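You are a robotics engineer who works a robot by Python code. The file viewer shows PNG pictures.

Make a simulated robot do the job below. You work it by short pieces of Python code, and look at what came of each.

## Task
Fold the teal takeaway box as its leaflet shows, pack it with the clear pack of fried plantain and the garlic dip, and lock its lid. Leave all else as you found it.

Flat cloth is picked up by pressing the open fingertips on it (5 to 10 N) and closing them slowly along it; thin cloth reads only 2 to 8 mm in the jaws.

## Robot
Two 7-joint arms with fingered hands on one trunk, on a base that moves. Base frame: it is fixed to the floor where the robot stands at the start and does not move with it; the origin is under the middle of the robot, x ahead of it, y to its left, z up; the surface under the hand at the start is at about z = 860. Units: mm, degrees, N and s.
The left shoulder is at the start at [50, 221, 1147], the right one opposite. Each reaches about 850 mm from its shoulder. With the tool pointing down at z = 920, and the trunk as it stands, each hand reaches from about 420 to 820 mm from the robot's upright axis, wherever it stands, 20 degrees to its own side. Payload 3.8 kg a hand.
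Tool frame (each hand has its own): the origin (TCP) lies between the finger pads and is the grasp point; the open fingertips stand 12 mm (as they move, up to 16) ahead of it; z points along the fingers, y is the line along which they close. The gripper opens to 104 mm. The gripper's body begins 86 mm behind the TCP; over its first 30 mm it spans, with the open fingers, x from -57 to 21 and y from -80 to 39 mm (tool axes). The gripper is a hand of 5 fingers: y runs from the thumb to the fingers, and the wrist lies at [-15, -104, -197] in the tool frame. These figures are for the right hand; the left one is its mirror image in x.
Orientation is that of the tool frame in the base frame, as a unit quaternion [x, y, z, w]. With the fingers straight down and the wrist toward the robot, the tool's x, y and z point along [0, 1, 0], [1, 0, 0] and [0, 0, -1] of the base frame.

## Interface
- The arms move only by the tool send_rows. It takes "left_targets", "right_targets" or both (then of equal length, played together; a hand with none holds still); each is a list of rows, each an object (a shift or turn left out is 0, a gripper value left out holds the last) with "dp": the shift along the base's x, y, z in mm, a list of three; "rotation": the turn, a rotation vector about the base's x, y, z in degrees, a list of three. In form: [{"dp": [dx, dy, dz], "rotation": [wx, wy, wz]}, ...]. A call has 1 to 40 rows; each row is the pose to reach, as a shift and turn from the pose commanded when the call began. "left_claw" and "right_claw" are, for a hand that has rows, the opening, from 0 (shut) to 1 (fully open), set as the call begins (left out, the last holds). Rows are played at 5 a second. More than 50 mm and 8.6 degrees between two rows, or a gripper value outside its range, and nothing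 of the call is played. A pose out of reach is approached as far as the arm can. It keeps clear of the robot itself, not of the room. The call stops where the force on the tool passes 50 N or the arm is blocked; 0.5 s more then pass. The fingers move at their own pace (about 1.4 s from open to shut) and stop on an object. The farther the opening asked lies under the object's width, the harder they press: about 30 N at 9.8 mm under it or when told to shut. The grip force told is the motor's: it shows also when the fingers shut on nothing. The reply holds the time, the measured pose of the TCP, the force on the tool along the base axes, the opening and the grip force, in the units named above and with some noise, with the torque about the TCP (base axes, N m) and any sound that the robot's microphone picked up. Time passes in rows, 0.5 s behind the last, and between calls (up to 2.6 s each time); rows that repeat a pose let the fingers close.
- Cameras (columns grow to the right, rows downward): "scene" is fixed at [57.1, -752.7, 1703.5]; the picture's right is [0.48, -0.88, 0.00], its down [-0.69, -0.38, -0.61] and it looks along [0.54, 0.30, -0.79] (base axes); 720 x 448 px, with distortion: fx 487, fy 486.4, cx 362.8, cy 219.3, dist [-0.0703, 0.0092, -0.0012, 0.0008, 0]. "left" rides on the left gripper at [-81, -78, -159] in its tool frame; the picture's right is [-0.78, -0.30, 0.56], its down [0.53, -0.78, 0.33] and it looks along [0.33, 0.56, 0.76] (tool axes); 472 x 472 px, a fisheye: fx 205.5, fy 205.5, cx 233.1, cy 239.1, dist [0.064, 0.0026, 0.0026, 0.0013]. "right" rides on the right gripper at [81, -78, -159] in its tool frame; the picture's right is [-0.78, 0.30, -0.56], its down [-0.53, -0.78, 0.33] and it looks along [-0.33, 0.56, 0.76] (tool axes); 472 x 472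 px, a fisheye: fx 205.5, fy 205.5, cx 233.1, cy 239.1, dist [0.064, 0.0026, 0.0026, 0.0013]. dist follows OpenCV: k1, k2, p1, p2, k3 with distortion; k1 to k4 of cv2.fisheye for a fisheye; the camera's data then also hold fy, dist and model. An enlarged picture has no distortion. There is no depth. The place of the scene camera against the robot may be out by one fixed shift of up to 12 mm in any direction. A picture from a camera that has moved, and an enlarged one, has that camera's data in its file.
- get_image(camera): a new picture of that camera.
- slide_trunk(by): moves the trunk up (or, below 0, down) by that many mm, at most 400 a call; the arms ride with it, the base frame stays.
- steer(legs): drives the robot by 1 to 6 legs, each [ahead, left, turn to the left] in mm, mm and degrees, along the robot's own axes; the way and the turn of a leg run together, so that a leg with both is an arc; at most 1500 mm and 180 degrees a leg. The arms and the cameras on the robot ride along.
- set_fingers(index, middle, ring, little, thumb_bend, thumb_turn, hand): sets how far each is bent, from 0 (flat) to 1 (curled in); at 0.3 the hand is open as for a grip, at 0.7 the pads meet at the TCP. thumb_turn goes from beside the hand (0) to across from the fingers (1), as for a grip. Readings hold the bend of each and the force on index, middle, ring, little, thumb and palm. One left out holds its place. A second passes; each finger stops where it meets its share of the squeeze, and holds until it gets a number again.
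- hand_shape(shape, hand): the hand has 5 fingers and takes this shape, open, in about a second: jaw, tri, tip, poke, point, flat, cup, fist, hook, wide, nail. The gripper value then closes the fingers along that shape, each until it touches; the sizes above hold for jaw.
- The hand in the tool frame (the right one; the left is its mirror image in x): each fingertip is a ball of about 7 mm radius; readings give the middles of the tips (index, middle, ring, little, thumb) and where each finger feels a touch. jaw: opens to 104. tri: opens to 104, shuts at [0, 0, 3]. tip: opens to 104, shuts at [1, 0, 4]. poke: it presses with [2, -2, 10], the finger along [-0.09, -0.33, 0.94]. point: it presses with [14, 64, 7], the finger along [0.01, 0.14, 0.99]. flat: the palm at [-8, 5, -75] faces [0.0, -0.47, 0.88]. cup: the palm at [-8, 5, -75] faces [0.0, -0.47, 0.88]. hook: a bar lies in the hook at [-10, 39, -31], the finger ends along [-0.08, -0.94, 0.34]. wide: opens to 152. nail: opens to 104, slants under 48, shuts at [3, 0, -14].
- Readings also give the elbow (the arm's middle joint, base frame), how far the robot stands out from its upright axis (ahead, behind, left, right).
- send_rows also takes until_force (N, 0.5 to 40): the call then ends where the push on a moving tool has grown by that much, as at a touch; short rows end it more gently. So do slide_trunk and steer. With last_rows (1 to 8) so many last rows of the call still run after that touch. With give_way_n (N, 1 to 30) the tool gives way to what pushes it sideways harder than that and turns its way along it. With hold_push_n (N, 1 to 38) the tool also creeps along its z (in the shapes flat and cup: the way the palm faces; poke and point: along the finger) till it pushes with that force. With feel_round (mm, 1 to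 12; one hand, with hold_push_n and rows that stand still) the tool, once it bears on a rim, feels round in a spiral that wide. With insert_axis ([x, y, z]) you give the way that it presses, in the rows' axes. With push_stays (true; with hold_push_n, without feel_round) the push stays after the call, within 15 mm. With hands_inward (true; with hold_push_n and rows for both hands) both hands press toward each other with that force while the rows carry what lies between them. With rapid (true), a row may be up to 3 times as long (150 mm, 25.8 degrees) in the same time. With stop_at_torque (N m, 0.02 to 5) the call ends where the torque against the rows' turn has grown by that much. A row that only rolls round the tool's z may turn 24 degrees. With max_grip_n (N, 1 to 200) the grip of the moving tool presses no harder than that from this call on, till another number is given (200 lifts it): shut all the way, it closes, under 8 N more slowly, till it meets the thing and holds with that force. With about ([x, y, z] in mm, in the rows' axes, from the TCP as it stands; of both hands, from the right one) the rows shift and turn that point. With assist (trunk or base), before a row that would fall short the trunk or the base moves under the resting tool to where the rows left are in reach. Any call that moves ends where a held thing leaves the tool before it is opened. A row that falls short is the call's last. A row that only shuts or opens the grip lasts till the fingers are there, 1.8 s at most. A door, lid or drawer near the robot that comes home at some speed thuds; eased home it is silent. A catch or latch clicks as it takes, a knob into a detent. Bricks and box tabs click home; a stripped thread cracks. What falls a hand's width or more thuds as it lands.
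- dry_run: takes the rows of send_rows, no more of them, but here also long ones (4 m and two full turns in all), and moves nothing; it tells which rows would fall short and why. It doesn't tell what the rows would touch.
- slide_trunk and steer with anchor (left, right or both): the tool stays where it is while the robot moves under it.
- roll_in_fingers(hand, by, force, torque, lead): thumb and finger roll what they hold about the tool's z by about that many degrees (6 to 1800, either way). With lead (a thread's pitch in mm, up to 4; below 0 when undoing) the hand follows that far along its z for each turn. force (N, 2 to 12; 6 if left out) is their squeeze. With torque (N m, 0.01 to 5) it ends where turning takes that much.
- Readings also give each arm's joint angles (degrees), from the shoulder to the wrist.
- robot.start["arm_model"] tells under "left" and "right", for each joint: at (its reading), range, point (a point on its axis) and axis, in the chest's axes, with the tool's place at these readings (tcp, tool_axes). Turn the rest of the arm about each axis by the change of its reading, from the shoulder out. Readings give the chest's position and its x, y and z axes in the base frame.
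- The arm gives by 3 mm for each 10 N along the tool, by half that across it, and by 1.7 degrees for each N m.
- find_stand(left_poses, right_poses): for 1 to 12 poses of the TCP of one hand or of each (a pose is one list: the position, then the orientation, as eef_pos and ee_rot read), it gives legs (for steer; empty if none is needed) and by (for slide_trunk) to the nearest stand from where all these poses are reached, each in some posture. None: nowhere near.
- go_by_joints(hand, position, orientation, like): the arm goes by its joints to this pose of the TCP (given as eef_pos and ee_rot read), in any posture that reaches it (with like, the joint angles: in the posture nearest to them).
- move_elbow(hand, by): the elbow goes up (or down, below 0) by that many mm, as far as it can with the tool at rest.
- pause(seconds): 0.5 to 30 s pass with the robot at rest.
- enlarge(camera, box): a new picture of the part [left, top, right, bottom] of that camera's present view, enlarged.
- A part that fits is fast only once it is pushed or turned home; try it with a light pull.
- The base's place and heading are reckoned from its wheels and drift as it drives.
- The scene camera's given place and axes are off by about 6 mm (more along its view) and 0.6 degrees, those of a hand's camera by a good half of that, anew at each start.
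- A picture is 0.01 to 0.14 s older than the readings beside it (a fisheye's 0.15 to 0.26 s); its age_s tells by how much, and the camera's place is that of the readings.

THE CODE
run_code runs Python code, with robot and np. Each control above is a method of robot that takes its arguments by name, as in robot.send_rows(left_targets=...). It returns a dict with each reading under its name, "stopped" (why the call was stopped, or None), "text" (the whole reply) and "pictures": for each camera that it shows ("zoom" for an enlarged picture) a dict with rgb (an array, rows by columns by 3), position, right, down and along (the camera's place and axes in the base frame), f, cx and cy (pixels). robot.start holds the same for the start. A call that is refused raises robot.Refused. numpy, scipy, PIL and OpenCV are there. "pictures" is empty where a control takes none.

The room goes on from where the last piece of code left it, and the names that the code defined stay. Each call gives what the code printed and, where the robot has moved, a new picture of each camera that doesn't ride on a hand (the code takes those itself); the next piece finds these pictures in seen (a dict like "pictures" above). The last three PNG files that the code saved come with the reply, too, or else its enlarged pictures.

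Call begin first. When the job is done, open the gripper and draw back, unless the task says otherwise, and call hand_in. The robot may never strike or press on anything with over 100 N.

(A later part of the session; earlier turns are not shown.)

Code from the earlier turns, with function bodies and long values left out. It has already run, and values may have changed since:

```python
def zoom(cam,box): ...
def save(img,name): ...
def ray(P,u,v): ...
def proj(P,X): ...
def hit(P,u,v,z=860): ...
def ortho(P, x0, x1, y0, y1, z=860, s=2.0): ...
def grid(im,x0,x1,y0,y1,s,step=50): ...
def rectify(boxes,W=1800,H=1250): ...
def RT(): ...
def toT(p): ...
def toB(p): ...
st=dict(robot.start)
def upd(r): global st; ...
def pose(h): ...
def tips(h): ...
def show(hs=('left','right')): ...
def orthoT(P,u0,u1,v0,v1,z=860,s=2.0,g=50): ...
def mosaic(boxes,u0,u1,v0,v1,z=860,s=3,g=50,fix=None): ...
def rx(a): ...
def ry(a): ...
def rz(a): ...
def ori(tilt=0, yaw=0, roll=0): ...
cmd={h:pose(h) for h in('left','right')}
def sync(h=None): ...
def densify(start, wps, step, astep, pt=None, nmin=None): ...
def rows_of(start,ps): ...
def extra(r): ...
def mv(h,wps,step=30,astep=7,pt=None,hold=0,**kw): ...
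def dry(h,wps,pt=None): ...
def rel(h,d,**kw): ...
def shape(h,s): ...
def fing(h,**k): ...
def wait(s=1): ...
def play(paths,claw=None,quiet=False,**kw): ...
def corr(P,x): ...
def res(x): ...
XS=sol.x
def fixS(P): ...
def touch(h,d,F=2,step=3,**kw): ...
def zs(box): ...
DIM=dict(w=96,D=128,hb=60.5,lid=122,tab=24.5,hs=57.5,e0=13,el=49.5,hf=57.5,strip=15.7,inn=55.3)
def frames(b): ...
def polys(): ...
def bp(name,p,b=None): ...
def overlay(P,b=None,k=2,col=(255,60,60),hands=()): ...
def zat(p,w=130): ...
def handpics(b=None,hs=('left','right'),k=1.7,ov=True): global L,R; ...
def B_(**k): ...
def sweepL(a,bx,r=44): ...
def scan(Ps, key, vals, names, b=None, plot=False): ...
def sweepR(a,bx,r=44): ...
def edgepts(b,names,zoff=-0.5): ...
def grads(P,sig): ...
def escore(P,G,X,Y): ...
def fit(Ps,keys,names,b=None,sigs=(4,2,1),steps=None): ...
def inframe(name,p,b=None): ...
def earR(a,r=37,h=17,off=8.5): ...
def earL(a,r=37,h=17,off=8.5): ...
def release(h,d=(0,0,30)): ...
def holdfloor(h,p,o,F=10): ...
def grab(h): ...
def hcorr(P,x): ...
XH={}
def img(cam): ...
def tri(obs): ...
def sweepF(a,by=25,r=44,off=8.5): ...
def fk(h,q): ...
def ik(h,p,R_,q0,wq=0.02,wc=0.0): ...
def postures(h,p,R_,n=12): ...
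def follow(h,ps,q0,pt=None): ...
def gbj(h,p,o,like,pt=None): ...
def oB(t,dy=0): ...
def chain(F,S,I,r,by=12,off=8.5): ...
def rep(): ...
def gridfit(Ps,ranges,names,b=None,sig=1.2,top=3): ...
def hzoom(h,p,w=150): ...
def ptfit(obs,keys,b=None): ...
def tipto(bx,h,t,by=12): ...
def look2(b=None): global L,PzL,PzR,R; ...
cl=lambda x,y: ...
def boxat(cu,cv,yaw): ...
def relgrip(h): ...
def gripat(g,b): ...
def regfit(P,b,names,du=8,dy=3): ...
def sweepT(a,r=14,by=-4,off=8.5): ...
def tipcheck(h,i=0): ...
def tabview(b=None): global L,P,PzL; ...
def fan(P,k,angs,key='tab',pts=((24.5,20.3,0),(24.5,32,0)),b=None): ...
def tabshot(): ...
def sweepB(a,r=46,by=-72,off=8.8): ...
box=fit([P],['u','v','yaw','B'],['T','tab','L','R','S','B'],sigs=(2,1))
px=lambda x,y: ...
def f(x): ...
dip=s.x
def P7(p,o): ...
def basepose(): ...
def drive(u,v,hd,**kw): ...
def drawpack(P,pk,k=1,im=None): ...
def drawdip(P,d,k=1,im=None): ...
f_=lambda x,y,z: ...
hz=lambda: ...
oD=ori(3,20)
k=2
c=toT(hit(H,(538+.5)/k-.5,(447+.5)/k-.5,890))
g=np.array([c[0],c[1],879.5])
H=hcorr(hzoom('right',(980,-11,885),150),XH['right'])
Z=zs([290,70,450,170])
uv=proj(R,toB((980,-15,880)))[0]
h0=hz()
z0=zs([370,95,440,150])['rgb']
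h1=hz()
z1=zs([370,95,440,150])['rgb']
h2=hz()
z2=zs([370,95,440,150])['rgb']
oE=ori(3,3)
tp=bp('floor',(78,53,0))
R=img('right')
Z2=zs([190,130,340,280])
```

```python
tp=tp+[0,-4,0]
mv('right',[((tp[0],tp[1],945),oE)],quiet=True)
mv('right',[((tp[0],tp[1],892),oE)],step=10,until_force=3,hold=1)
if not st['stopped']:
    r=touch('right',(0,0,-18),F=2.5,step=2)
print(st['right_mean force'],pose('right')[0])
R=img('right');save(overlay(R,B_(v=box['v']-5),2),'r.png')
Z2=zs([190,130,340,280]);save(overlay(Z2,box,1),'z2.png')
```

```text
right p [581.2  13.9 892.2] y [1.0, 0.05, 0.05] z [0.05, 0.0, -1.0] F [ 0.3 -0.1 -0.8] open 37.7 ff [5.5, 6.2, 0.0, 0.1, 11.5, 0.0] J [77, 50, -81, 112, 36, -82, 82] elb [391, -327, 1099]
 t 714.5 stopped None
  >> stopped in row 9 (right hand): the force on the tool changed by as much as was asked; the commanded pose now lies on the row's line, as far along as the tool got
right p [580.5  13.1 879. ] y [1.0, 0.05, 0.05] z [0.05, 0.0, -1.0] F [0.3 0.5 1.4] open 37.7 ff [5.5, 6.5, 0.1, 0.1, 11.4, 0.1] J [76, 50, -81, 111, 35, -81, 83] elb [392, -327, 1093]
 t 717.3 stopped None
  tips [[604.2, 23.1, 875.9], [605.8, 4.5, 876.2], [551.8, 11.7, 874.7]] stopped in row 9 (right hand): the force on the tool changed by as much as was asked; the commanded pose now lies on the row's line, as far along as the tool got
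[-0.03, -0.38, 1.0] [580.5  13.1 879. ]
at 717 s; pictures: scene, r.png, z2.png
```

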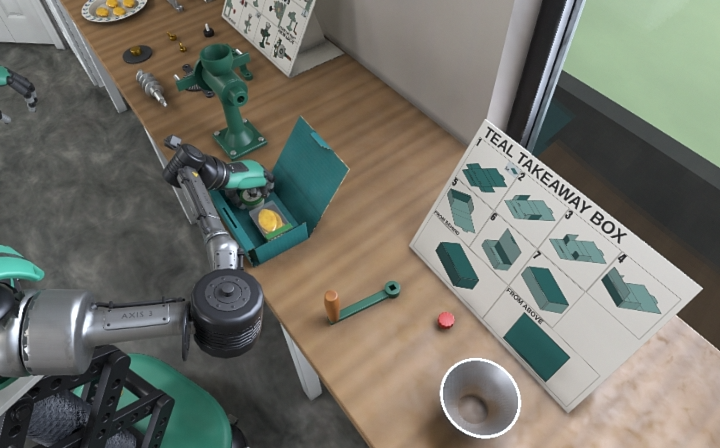

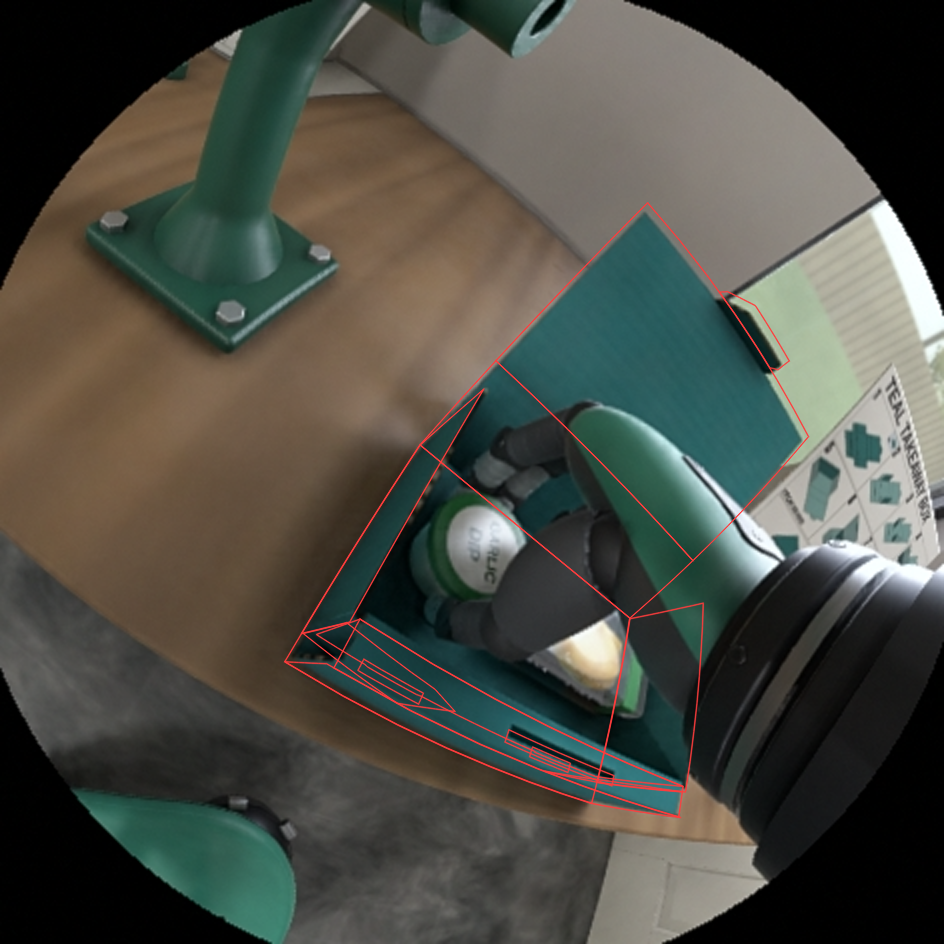

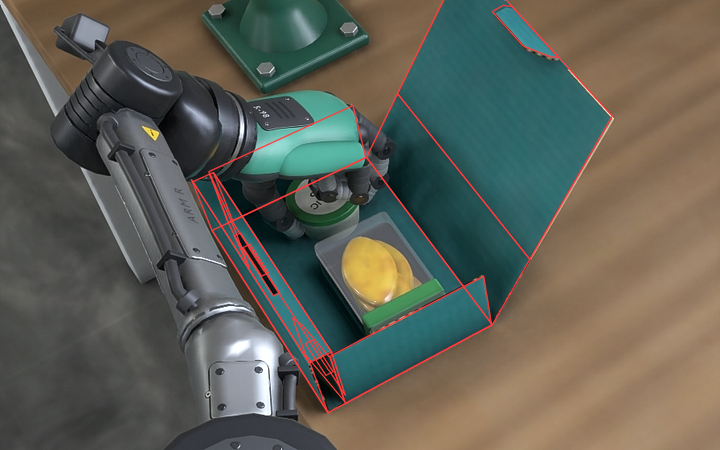

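```python
mv('right',[cmd['right']],hold=6,claw=0.66)
print(tips('right').round(1))
r=rel('right',(0,0,60),step=8,until_force=3,hold=1)
if not st['stopped']:
    mv('right',[((570,-10,1050),oE),((520,-120,1090),ori(3,10))],hold=1)
R=img('right');save(overlay(R,B_(v=box['v']-5),2),'r.png')
Z2=zs([190,130,340,280]);save(Z2['rgb'],'z2.png')
```

```text
right p [580.5  13.  878.6] y [1.0, 0.05, 0.05] z [0.05, 0.0, -1.0] F [-0.9  0.3 -0.2] open 69.9 ff [0.1, 0.1, 0.1, 0.0, 0.0, 0.0] J [76, 50, -81, 111, 35, -81, 83] elb [392, -327, 1093]
 t 719.9 stopped None
[[621.6  22.9 876.5]
 [621.8   6.  876.9]
 [571.7 -12.4 934.1]
 [570.6 -24.2 939.7]
 [537.7  11.  873.6]]
right p [581.6  13.4 939.1] y [1.0, 0.05, 0.05] z [0.05, 0.0, -1.0] F [-0.4  0.4 -0.7] open 69.9 ff [0.1, 0.0, 0.0, 0.0, 0.1, 0.0] J [80, 51, -76, 113, 41, -87, 79] elb [391, -327, 1112]
 t 722.7 stopped None
right p [ 519.2 -119.3 1087.2] y [0.98, 0.17, 0.06] z [0.06, 0.01, -1.0] F [0.4 0.2 0.1] open 69.9 ff [0.0, 0.0, 0.1, 0.0, 0.0, 0.1] J [87, 82, -58, 134, 70, -88, 60] elb [296, -447, 1175]
 t 725.2 stopped None
at 725 s; pictures: scene, r.png, z2.png
```

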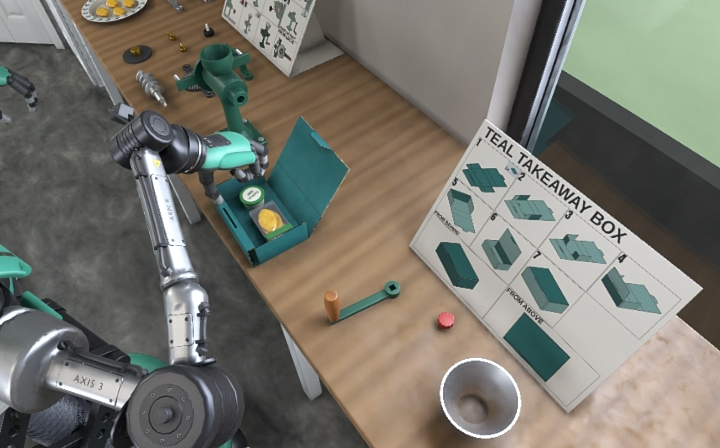

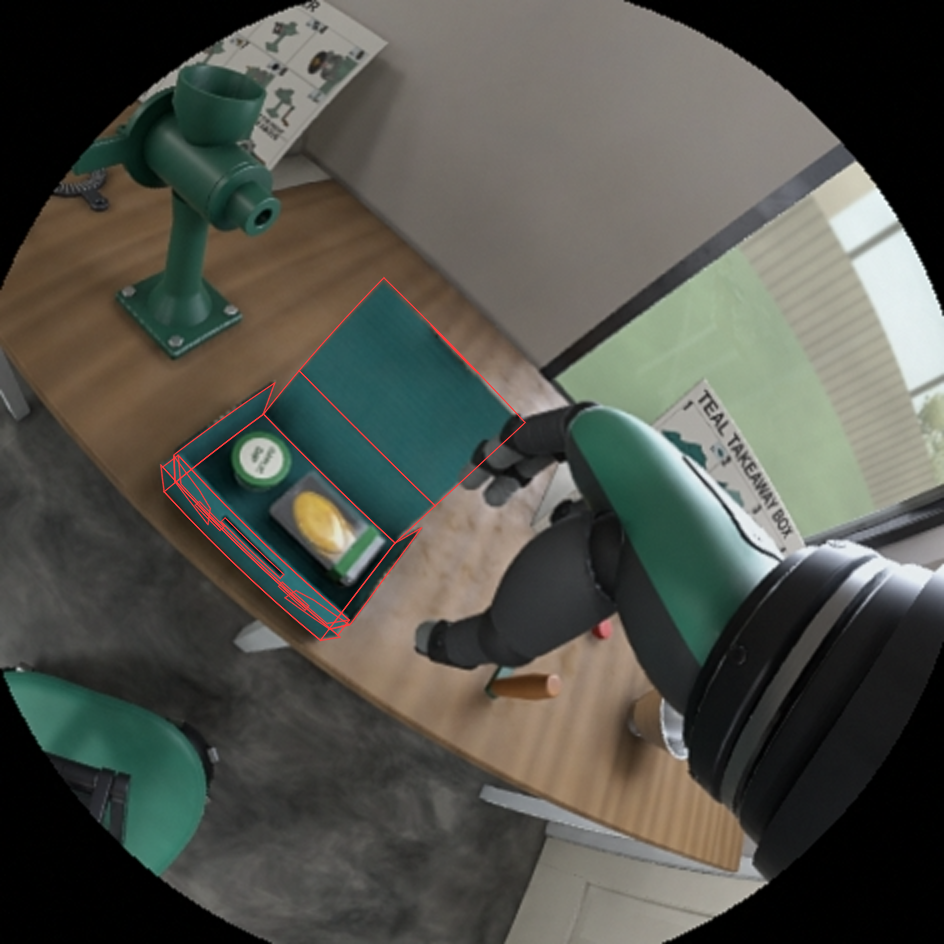

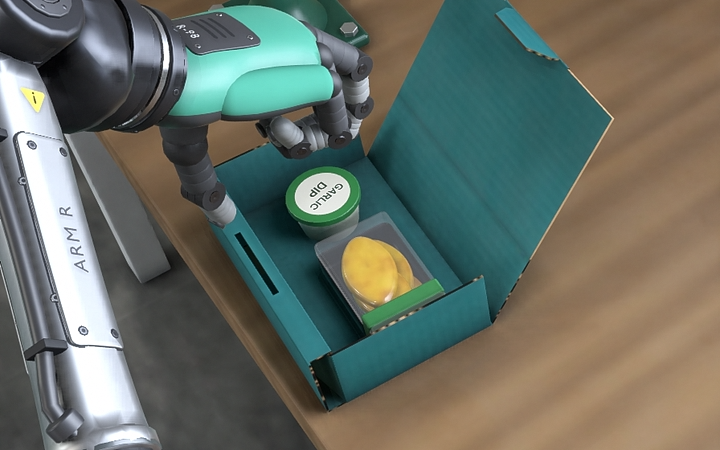

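```python
print(XS)
box['v']-=5
oL=oB(62);oR=oB(0,88)
ptL=np.array([2.5,7,4]);ptR=np.array([1,0,4.])
print('left');follow('left',[((300,300,1000),ori(30,-3)),(bp('floor',(-90,0,60)),oL),(bp('floor',(-9,0,28)),oL)],np.array(st['left_joint angles']),ptL)
print('right');follow('right',[((560,-120,1090),ori(0,45)),(bp('floor',(260,0,200)),oB(0,60)),(bp('floor',(245,0,126)),oB(0,60)),(bp('floor',(245,0,126)),oB(0,75)),(bp('floor',(137,0,160)),oR),(bp('floor',(28,0,68)),oR)],np.array(st['right_joint angles']),ptR)
```

```text
[ -4.5 -10.5 -14.6   0.4   0.4  -0.6]
left
[105, 105, -111, 144, 62, -19, 23] 53.7 0
[39, 16, -96, 113, 112, 74, -91] 0.0 31
[42, 9, -91, 96, 114, 66, -82] 0.0 32
right
[84, 81, -55, 115, 91, -75, 11] 0.0 29
[95, 37, -62, 45, 88, -75, -30] 0.0 40
[85, 43, -62, 57, 88, -68, -27] 0.0 47
[87, 36, -60, 43, 94, -76, -49] 0.0 39
[81, 53, -58, 78, 101, -79, -41] 0.0 36
[67, 69, -62, 109, 98, -60, -31] 0.0 35
at 725 s; pictures: none, as the robot has not moved
```

```python
pL=bp('floor',(-9,0,28));print(pL)
postures('left',pL-oL.apply(ptL),oL,14)
print('pre');postures('left',np.array([400,120,1000])-oL.apply(ptL),oL,10)
dry('left',[((380,330,1030),ori(35,-10)),((400,120,990),oL),(bp('floor',(-70,0,40)),oL),(pL,oL)],ptL)
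show('left')
```

```text
[492.3 -34.9 889. ]
[20, 5, -70, 96, 96, 46, -88] 28 elbow [43.0, 235.0, 885.0]
[26, 7, -76, 96, -78, -52, 93] 30 elbow [66.0, 254.0, 894.0]
[-2, -7, -50, 96, 69, 24, -83] 16 elbow [-28.0, 143.0, 882.0]
pre
[4, 34, -49, 140, -60, -38, 70] 4 elbow [-76.0, 346.0, 914.0]
[-14, 17, -36, 140, -48, -20, 44] 4 elbow [-126.0, 244.0, 894.0]
[18, 42, -61, 140, 120, 49, -101] 4 elbow [-37.0, 395.0, 942.0]
left hand would fall short: row 3, 4, 5, 6 (row 3: joint 4 at its end (1 is at the shoulder); short by 77.0 mm and 10.0 degrees; another posture of the arm reaches the last pose; with assist the robot looks for a place from which the rows are in reach)
left fingertips at the last pose, as now bent (base frame): [[439.0, -248.0, 908.0], [447.0, -233.0, 908.0], [452.0, -216.0, 910.0], [450.0, -198.0, 918.0], [417.0, -230.0, 858.0]]
left p [ 254.9  426.4 1030.3] y [1.0, -0.04, 0.08] z [0.08, 0.0, -1.0] F [ 1.  -0.1 -0.7] open 40.2 ff [0.0, 0.1, 0.0, 0.1, 0.1, 0.0] J [86, 109, -70, 135, 96, -52, 4] elb [-195, 449, 1193]
 t 725.2 stopped None
at 725 s; pictures: scene
```

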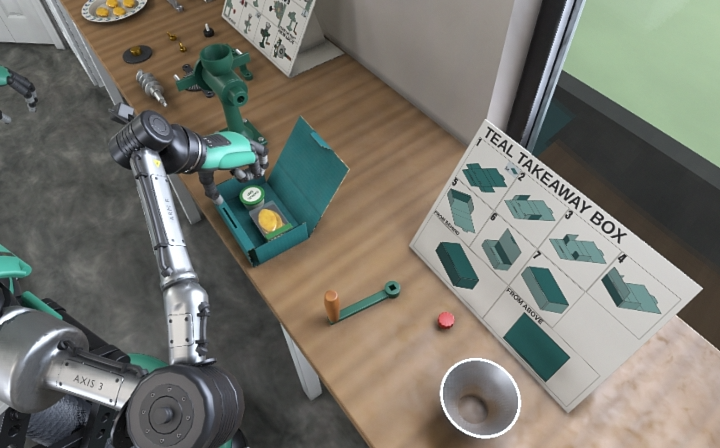

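```python
for t,y in [(55,-20),(50,-28),(58,-10)]:
    oL=ori(t,y)
    wps=[((400,400,960),ori(20,-10)),((440,230,935),ori(40,y)),((440,60,915),oL),(bp('floor',(-45,8,32)),oL),(pL,oL)]
    print(t,y);follow('left',wps,np.array(st['left_joint angles']),ptL)
    dry('left',wps,ptL)
```

```text
55 -20
[76, 87, -79, 122, 75, -26, 10] 0.0 22
[21, 59, -37, 128, 25, -19, 30] 0.0 16
[-1, 19, -39, 123, -6, -13, 15] 0.0 21
[-4, 3, -44, 112, -16, -10, 10] 0.0 26
[2, -2, -44, 104, -16, -10, 11] 0.0 21
every row is in reach
left fingertips at the last pose, as now bent (base frame): [[437.0, -250.0, 906.0], [449.0, -238.0, 906.0], [459.0, -224.0, 909.0], [463.0, -207.0, 918.0], [417.0, -222.0, 860.0]]
50 -28
[76, 87, -79, 122, 75, -26, 10] 0.0 22
[40, 67, -56, 123, 48, -8, 15] 0.0 21
[10, 29, -43, 124, 13, -18, 10] 0.0 20
[8, 12, -48, 114, 2, -18, 6] 0.0 30
[13, 7, -49, 106, 3, -17, 7] 0.0 30
every row is in reach
left fingertips at the last pose, as now bent (base frame): [[436.0, -251.0, 905.0], [449.0, -241.0, 905.0], [461.0, -229.0, 909.0], [468.0, -213.0, 918.0], [418.0, -218.0, 862.0]]
58 -10
[76, 87, -79, 122, 75, -26, 10] 0.0 22
[16, 52, -35, 132, 3, -31, 45] 0.0 12
[-12, 6, -37, 121, -33, -8, 26] 0.0 23
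[-18, -12, -39, 108, -42, 0, 17] 0.0 11
[-13, -17, -37, 101, -42, 1, 17] 0.0 6
every row is in reach
left fingertips at the last pose, as now bent (base frame): [[439.0, -249.0, 907.0], [448.0, -235.0, 907.0], [456.0, -219.0, 910.0], [457.0, -202.0, 918.0], [417.0, -226.0, 859.0]]
at 725 s; pictures: scene
```

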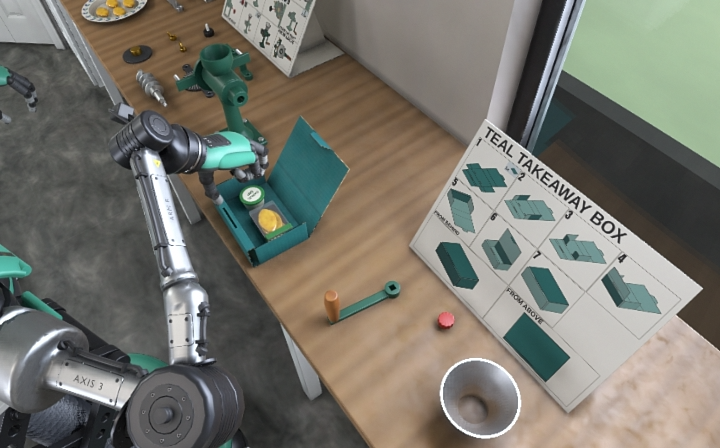

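```python
oL=ori(55,-20)
shape('right','tip')
mv('right',[((570,-90,1085),oB(0,45)),((585,-50,1075),oB(0,75))],pt=ptR,hold=3,claw=0.0,max_grip_n=6)
print(st['right_fingertips'],st['right_bend'])
mv('left',[((400,400,960),ori(20,-10)),((440,230,935),ori(40,-20))],pt=ptL,claw=0.0,max_grip_n=6)
mv('left',[((440,60,915),oL),(bp('floor',(-45,8,32)),oL)],pt=ptL,hold=2,step=20)
print(st['left_fingertips'],st['left_bend']);print(tips('left').round(1))
save(handpics(box,k=2),'h.png')
```

```text
right tip [0.31, 0.9, 0.95, 0.96, 0.35, 0.98] [[1.9, 58.3, 1.8], [-10.1, -2.9, -42.9], [-25.0, -7.1, -55.9], [-36.7, -8.5, -61.6], [-0.1, -59.3, 0.7]] []
right p [ 585.   -48.9 1077.4] y [0.31, 0.95, 0.0] z [-0.0, 0.0, -1.0] F [-0.1  1.4 -0.1] open 14.3 ff [0.0, 0.0, 0.0, 0.0, 0.0, 0.0] J [86, 64, -59, 98, 99, -77, -17] elb [365, -388, 1154]
 t 729.2 stopped None
[[1.2, 12.6, 4.5], [-9.6, -4.1, -47.6], [-25.0, -7.1, -55.9], [-36.7, -8.5, -61.6], [0.0, -19.8, 2.6]] [0.65, 0.93, 0.95, 0.96, 0.61, 1.0]
left p [431.3 229.1 935. ] y [0.72, -0.26, 0.64] z [0.61, -0.22, -0.76] F [ 0.  -0.5  1. ] open 0.0 ff [0.0, 0.0, 0.1, 0.0, 0.1, 0.0] J [45, 68, -63, 128, -5, -17, 70] elb [-34, 486, 1070]
 t 732.1 stopped None
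left p [449.4 -24.3 890. ] y [0.54, -0.2, 0.82] z [0.77, -0.28, -0.57] F [-0.3  0.4 -1.1] open 0.0 ff [0.1, 0.1, 0.0, 0.0, 0.0, 0.0] J [18, 18, -64, 112, -56, -27, 71] elb [8, 294, 889]
 t 735.4 stopped None
[[-6.6, 3.8, 4.2], [10.6, 1.9, 2.6], [28.4, 3.8, -0.1], [43.3, 5.2, -11.3], [-0.7, -5.9, 1.6]] [0.7, 0.71, 0.71, 0.71, 0.71, 1.0]
[[452.4 -32.5 890.7]
 [456.1 -15.5 890.1]
 [461.1   1.6 893.2]
 [458.4  18.5 900.8]
 [447.2 -24.3 884.2]]
at 735 s; pictures: scene, h.png
```

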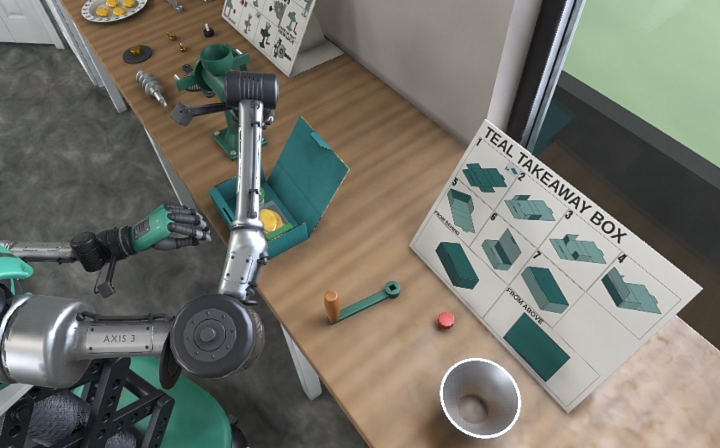

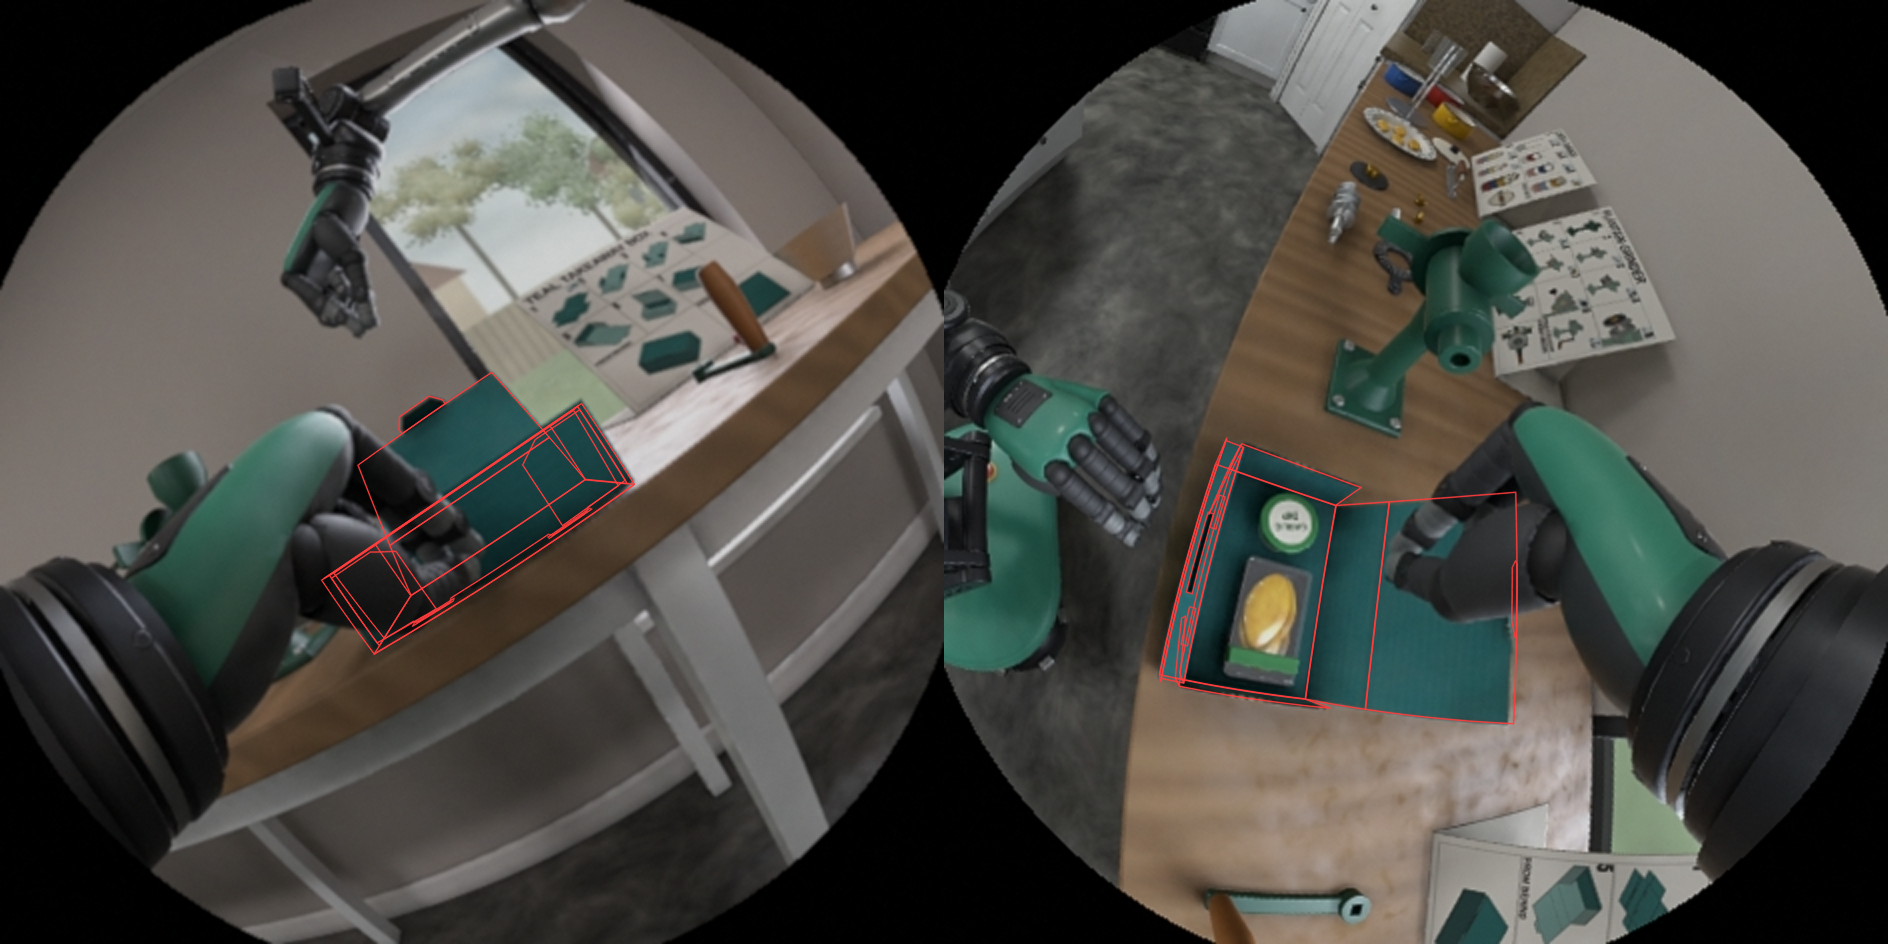

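```python
oL=ori(55,-10);ptL=np.array([10.6,2,2.6])
mv('left',[(bp('floor',(-30,3,27)),oL)],pt=ptL,hold=2,step=10)
print(np.array([inframe('floor',t,box) for t in tips('left')]).round(1))
mv('left',[(bp('floor',(-11,3,27)),oL)],pt=ptL,hold=2,step=4,until_force=3)
print(np.array([inframe('floor',t,box) for t in tips('left')]).round(1))
R=img('right');H=hcorr(hzoom('right',bp('floor',(0,0,40)),110),XH['right']);save(overlay(H,box,2,hands=('left',)),'r.png')
Z2=zs([185,170,285,270]);save(overlay(Z2,box,1),'z2.png')
```

```text
left p [466.9 -40.3 886.7] y [0.57, -0.1, 0.82] z [0.81, -0.14, -0.57] F [ 1.3  0.5 -0.7] open 0.0 ff [0.0, 0.1, 0.1, 0.0, 0.1, 0.0] J [14, 8, -64, 106, -67, -35, 72] elb [11, 236, 876]
 t 738.7 stopped None
[[-29.3 -14.1  26.4]
 [-29.7   3.3  25.8]
 [-28.8  21.1  28.9]
 [-35.4  36.9  36.5]
 [-36.2  -7.3  19.9]]
left p [486.6 -41.7 888.5] y [0.57, -0.1, 0.82] z [0.81, -0.14, -0.57] F [-0.1 -0.7 -0.1] open 0.0 ff [0.0, 0.3, 0.0, 0.0, 0.0, 0.0] J [16, 5, -62, 102, -66, -34, 72] elb [28, 230, 879]
 t 740.2 stopped None
[[ -9.5 -14.4  28.2]
 [ -9.9   3.   27.6]
 [ -8.9  20.8  30.7]
 [-15.5  36.6  38.2]
 [-16.5  -7.6  21.7]]
at 741 s; pictures: scene, r.png, z2.png
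```

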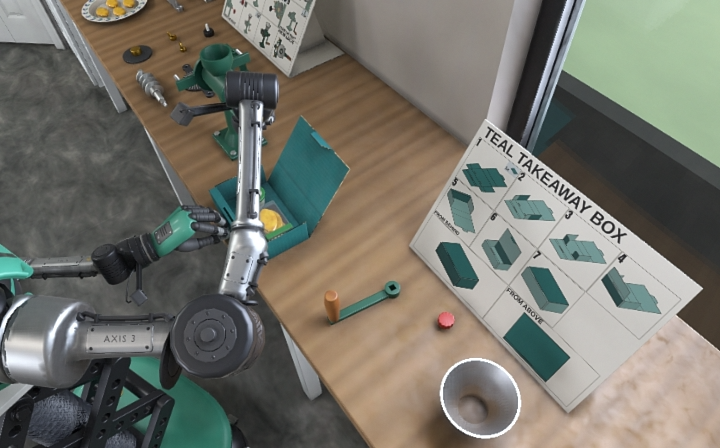

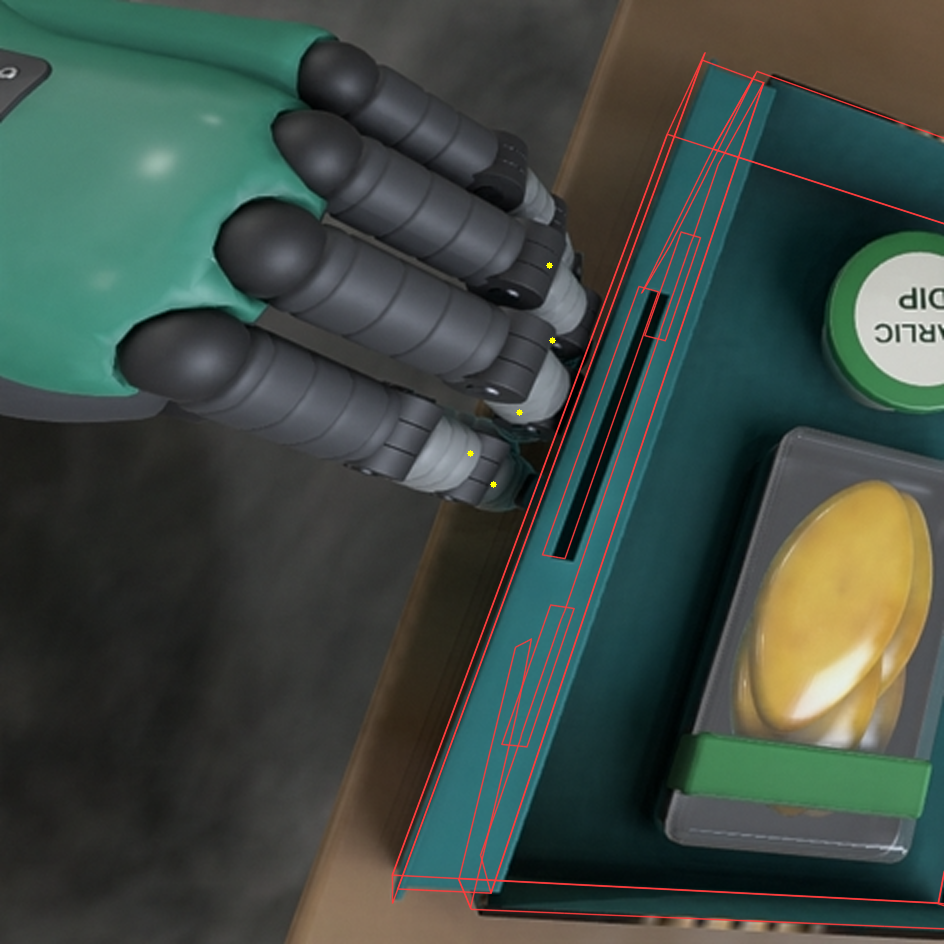

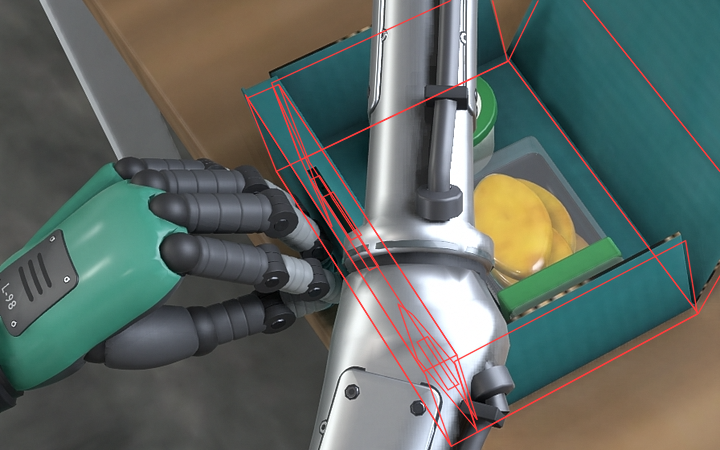

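```python
print(DIM)
k=2;q_=lambda x,y:((x+.5)/k-.5,(y+.5)/k-.5)
obs=[(H,'S',(-4,31.2,-1),q_(648,291)),(H,'S',(-8.4,31.2,-1),q_(668,295)),(H,'S',(-4,-31.2,-1),q_(553,556)),(H,'S',(-8.4,-31.2,-1),q_(573,561))]
b2=ptfit(obs,['u','v','yaw'])
XS[:3]+=toB([0,-5,0])
SF=img('scene')
b3=B_(u=b2['u'],v=b2['v'])
R=img('right');H=hcorr(hzoom('right',bp('floor',(110,0,60)),260),XH['right']);save(overlay(H,b3,2.5),'r.png')
Z2=zs([190,100,370,280]);save(overlay(Z2,b3,1.5),'z2.png')
```

```text
{'w': 96, 'D': 128, 'hb': 60.5, 'lid': 122, 'tab': 24.5, 'hs': 57.5, 'e0': 13, 'el': 49.5, 'hf': 57.5, 'strip': 15.7, 'inn': 55.3}
{'u': 503.3, 'v': -35.9, 'yaw': -3.4} res [ 0.3 -0.9  0.  -0.2 -0.7  0.8  0.5  0.2]
at 744 s; pictures: r.png, z2.png
```

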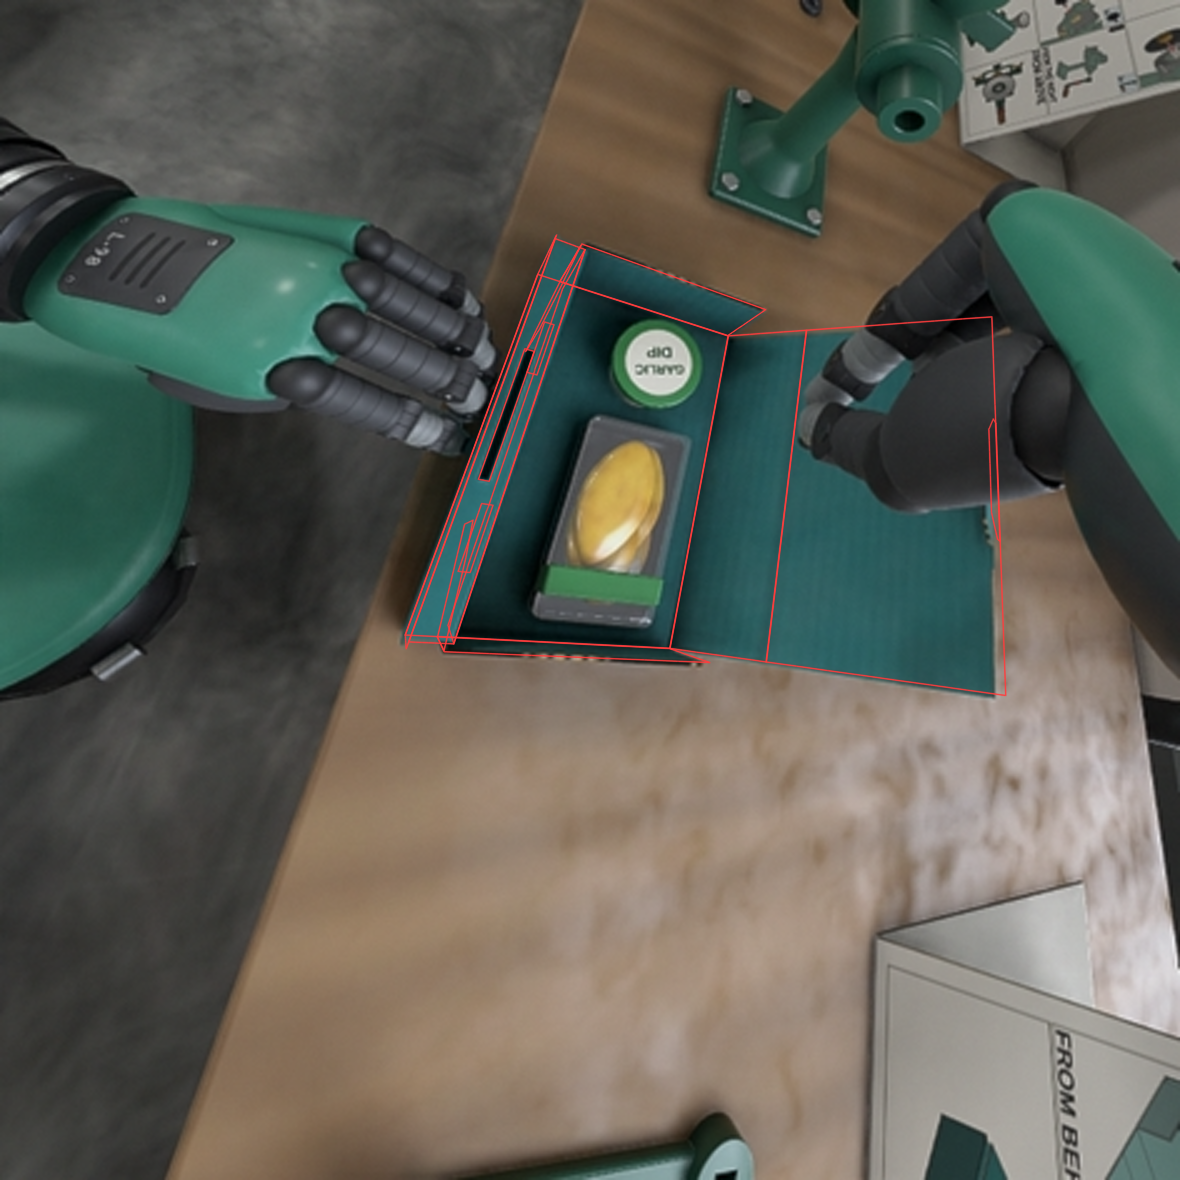

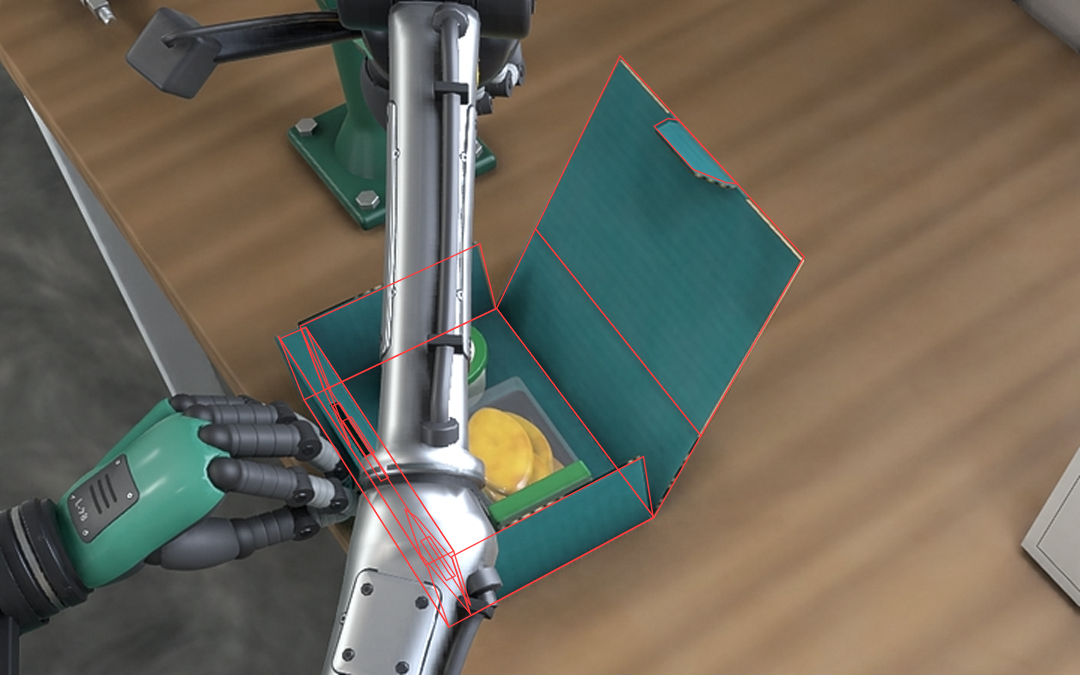

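```python
box.update(u=b3['u'],v=b3['v'])
def edgeB(B): return np.array([128+182.5*np.cos(np.radians(B)),0,182.5*np.sin(np.radians(B))])
o80=oB(0,80);oR=oB(0,88)
pre=[(bp('floor',(200,0,215)),oB(0,76)),(bp('floor',(260,0,200)),oB(0,76)),(bp('floor',(260,0,128)),o80)]
dry('right',pre,ptR)
mv('right',pre,pt=ptR,hold=2,step=25)
print(np.array([inframe('floor',t,box) for t in tips('right')]).round(1))
Z2=zs([190,100,370,280]);save(overlay(Z2,box,1.5),'z2.png')
save(handpics(box,k=1.7),'h.png')
```

```text
every row is in reach
right fingertips at the last pose, as now bent (base frame): [[675.0, -358.0, 988.0], [680.0, -368.0, 1050.0], [691.0, -381.0, 1057.0], [701.0, -388.0, 1062.0], [670.0, -367.0, 989.0]]
right p [760.7 -50.1 992.5] y [0.23, 0.97, -0.0] z [-0.01, 0.0, -1.0] F [ 0.3 -0.3  0. ] open 0.1 ff [0.1, 0.0, 0.0, 0.0, 0.0, 0.1] J [96, 22, -60, 12, 95, -81, -69] elb [424, -182, 1176]
 t 748.6 stopped None
[[256.7   3.3 127.6]
 [266.5  -4.4 189. ]
 [282.2  -9.8 195.9]
 [292.9 -12.2 201.5]
 [256.7  -7.1 128.8]]
at 749 s; pictures: scene, z2.png, h.png
```

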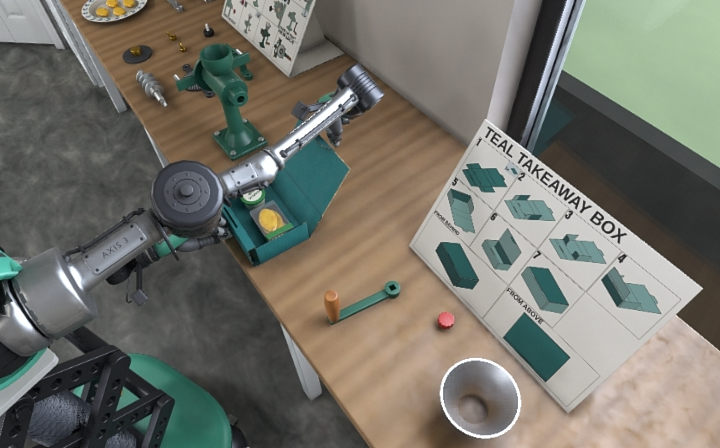

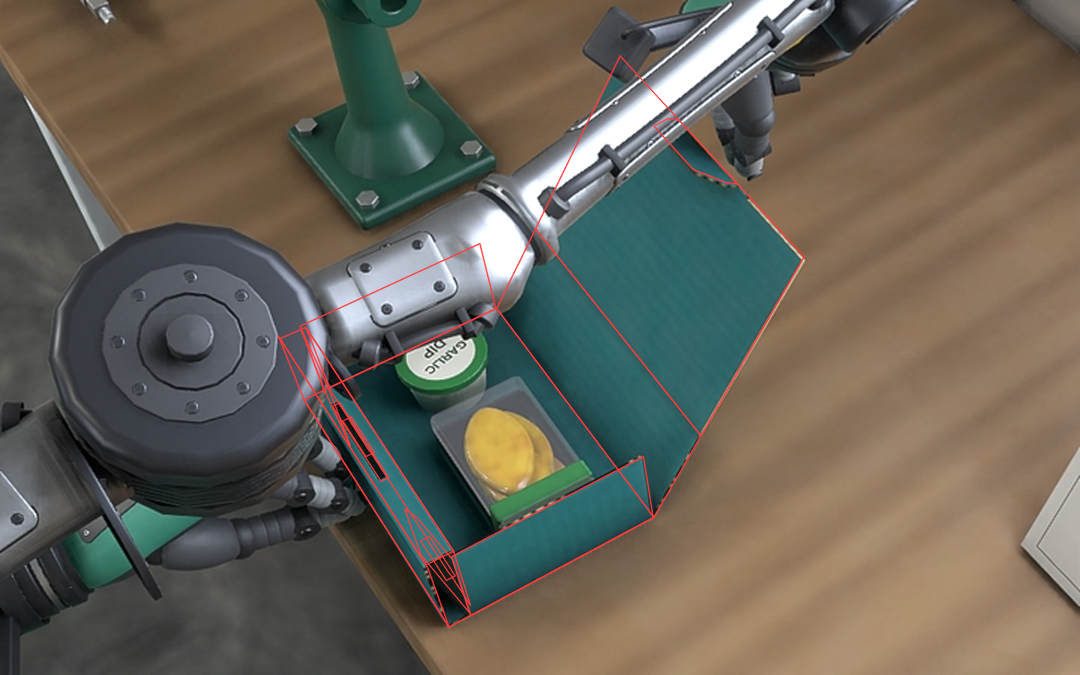

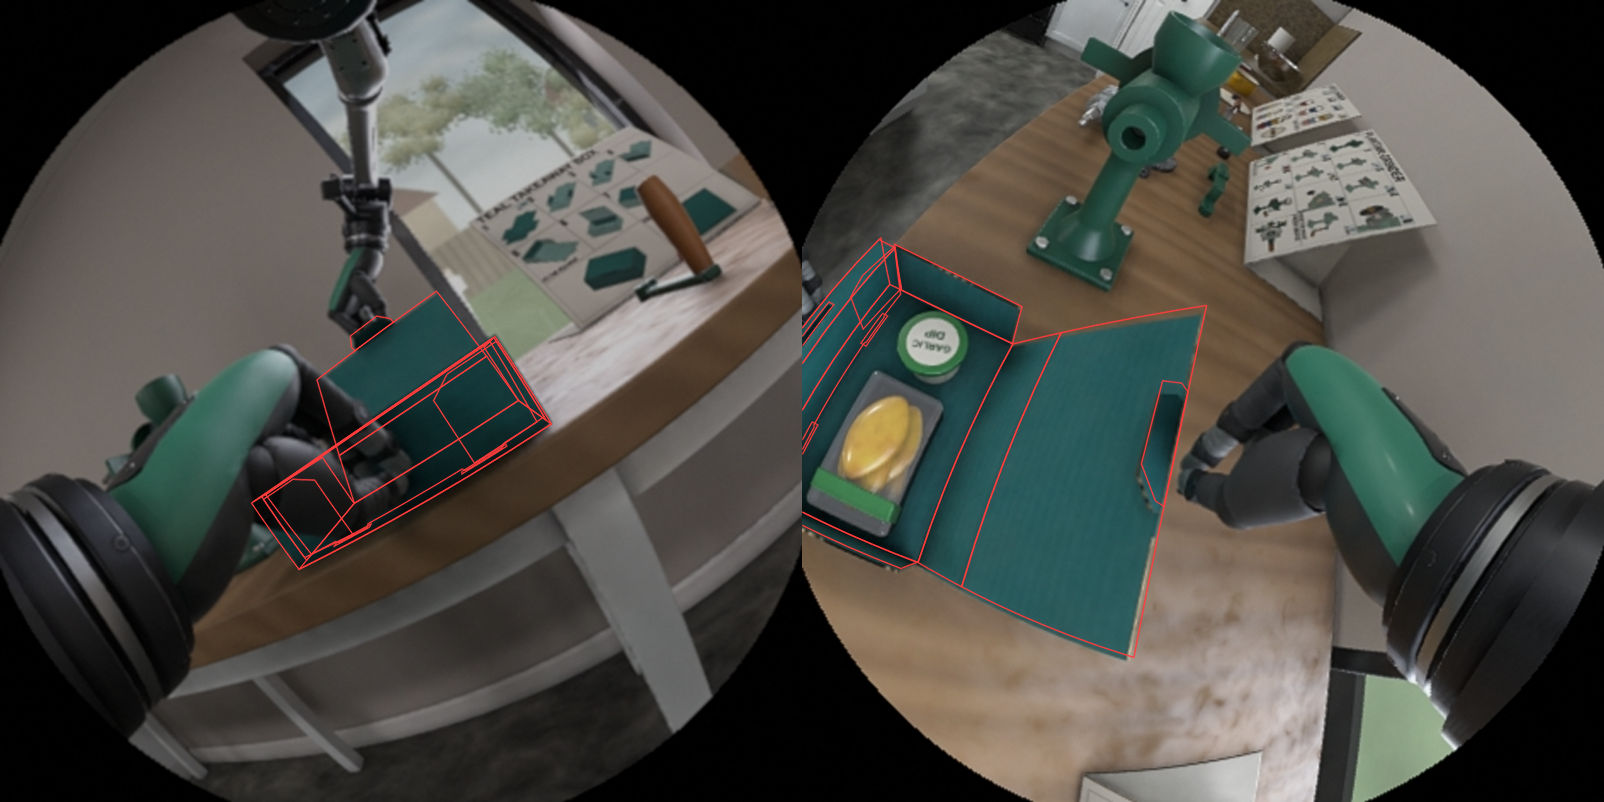

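```python
def lidpt(T,s=98,off=8.5,B=90): return bp('T',(s,0,-off),B_(B=B,T=T))
w=[(bp('floor',edgeB(B)+[10,0,-21]),oB(0,min(88,80+(B-54)*0.4))) for B in (55,60,66,72,78,84,90)]
w+=[(lidpt(T,s),oR) for T,s in ((8,100),(16,99),(25,98),(35,97))]
r=mv('right',w,pt=ptR,step=10,hold=2)
show('left')
bb=B_(B=90,T=35)
Z2=zs([170,90,370,280]);save(overlay(Z2,bb,1.5),'z2.png')
save(handpics(bb,k=2),'h.png')
```

```text
right p [ 583.6  -40.4 1008.9] y [0.09, 1.0, 0.01] z [-0.0, 0.01, -1.0] F [0.6 0.2 0.6] open 0.1 ff [0.0, 0.0, 0.0, 0.1, 0.0, 0.0] J [76, 62, -57, 95, 102, -74, -34] elb [366, -375, 1125]
 t 756.0 stopped None
left p [487.  -41.7 888.3] y [0.57, -0.1, 0.82] z [0.81, -0.14, -0.57] F [-0.2 -0.8  0. ] open 0.0 ff [0.0, 0.4, 0.0, 0.1, 0.1, 0.0] J [16, 5, -62, 102, -66, -34, 72] elb [29, 229, 879]
 t 756.0 stopped None
at 757 s; pictures: scene, z2.png, h.png
```

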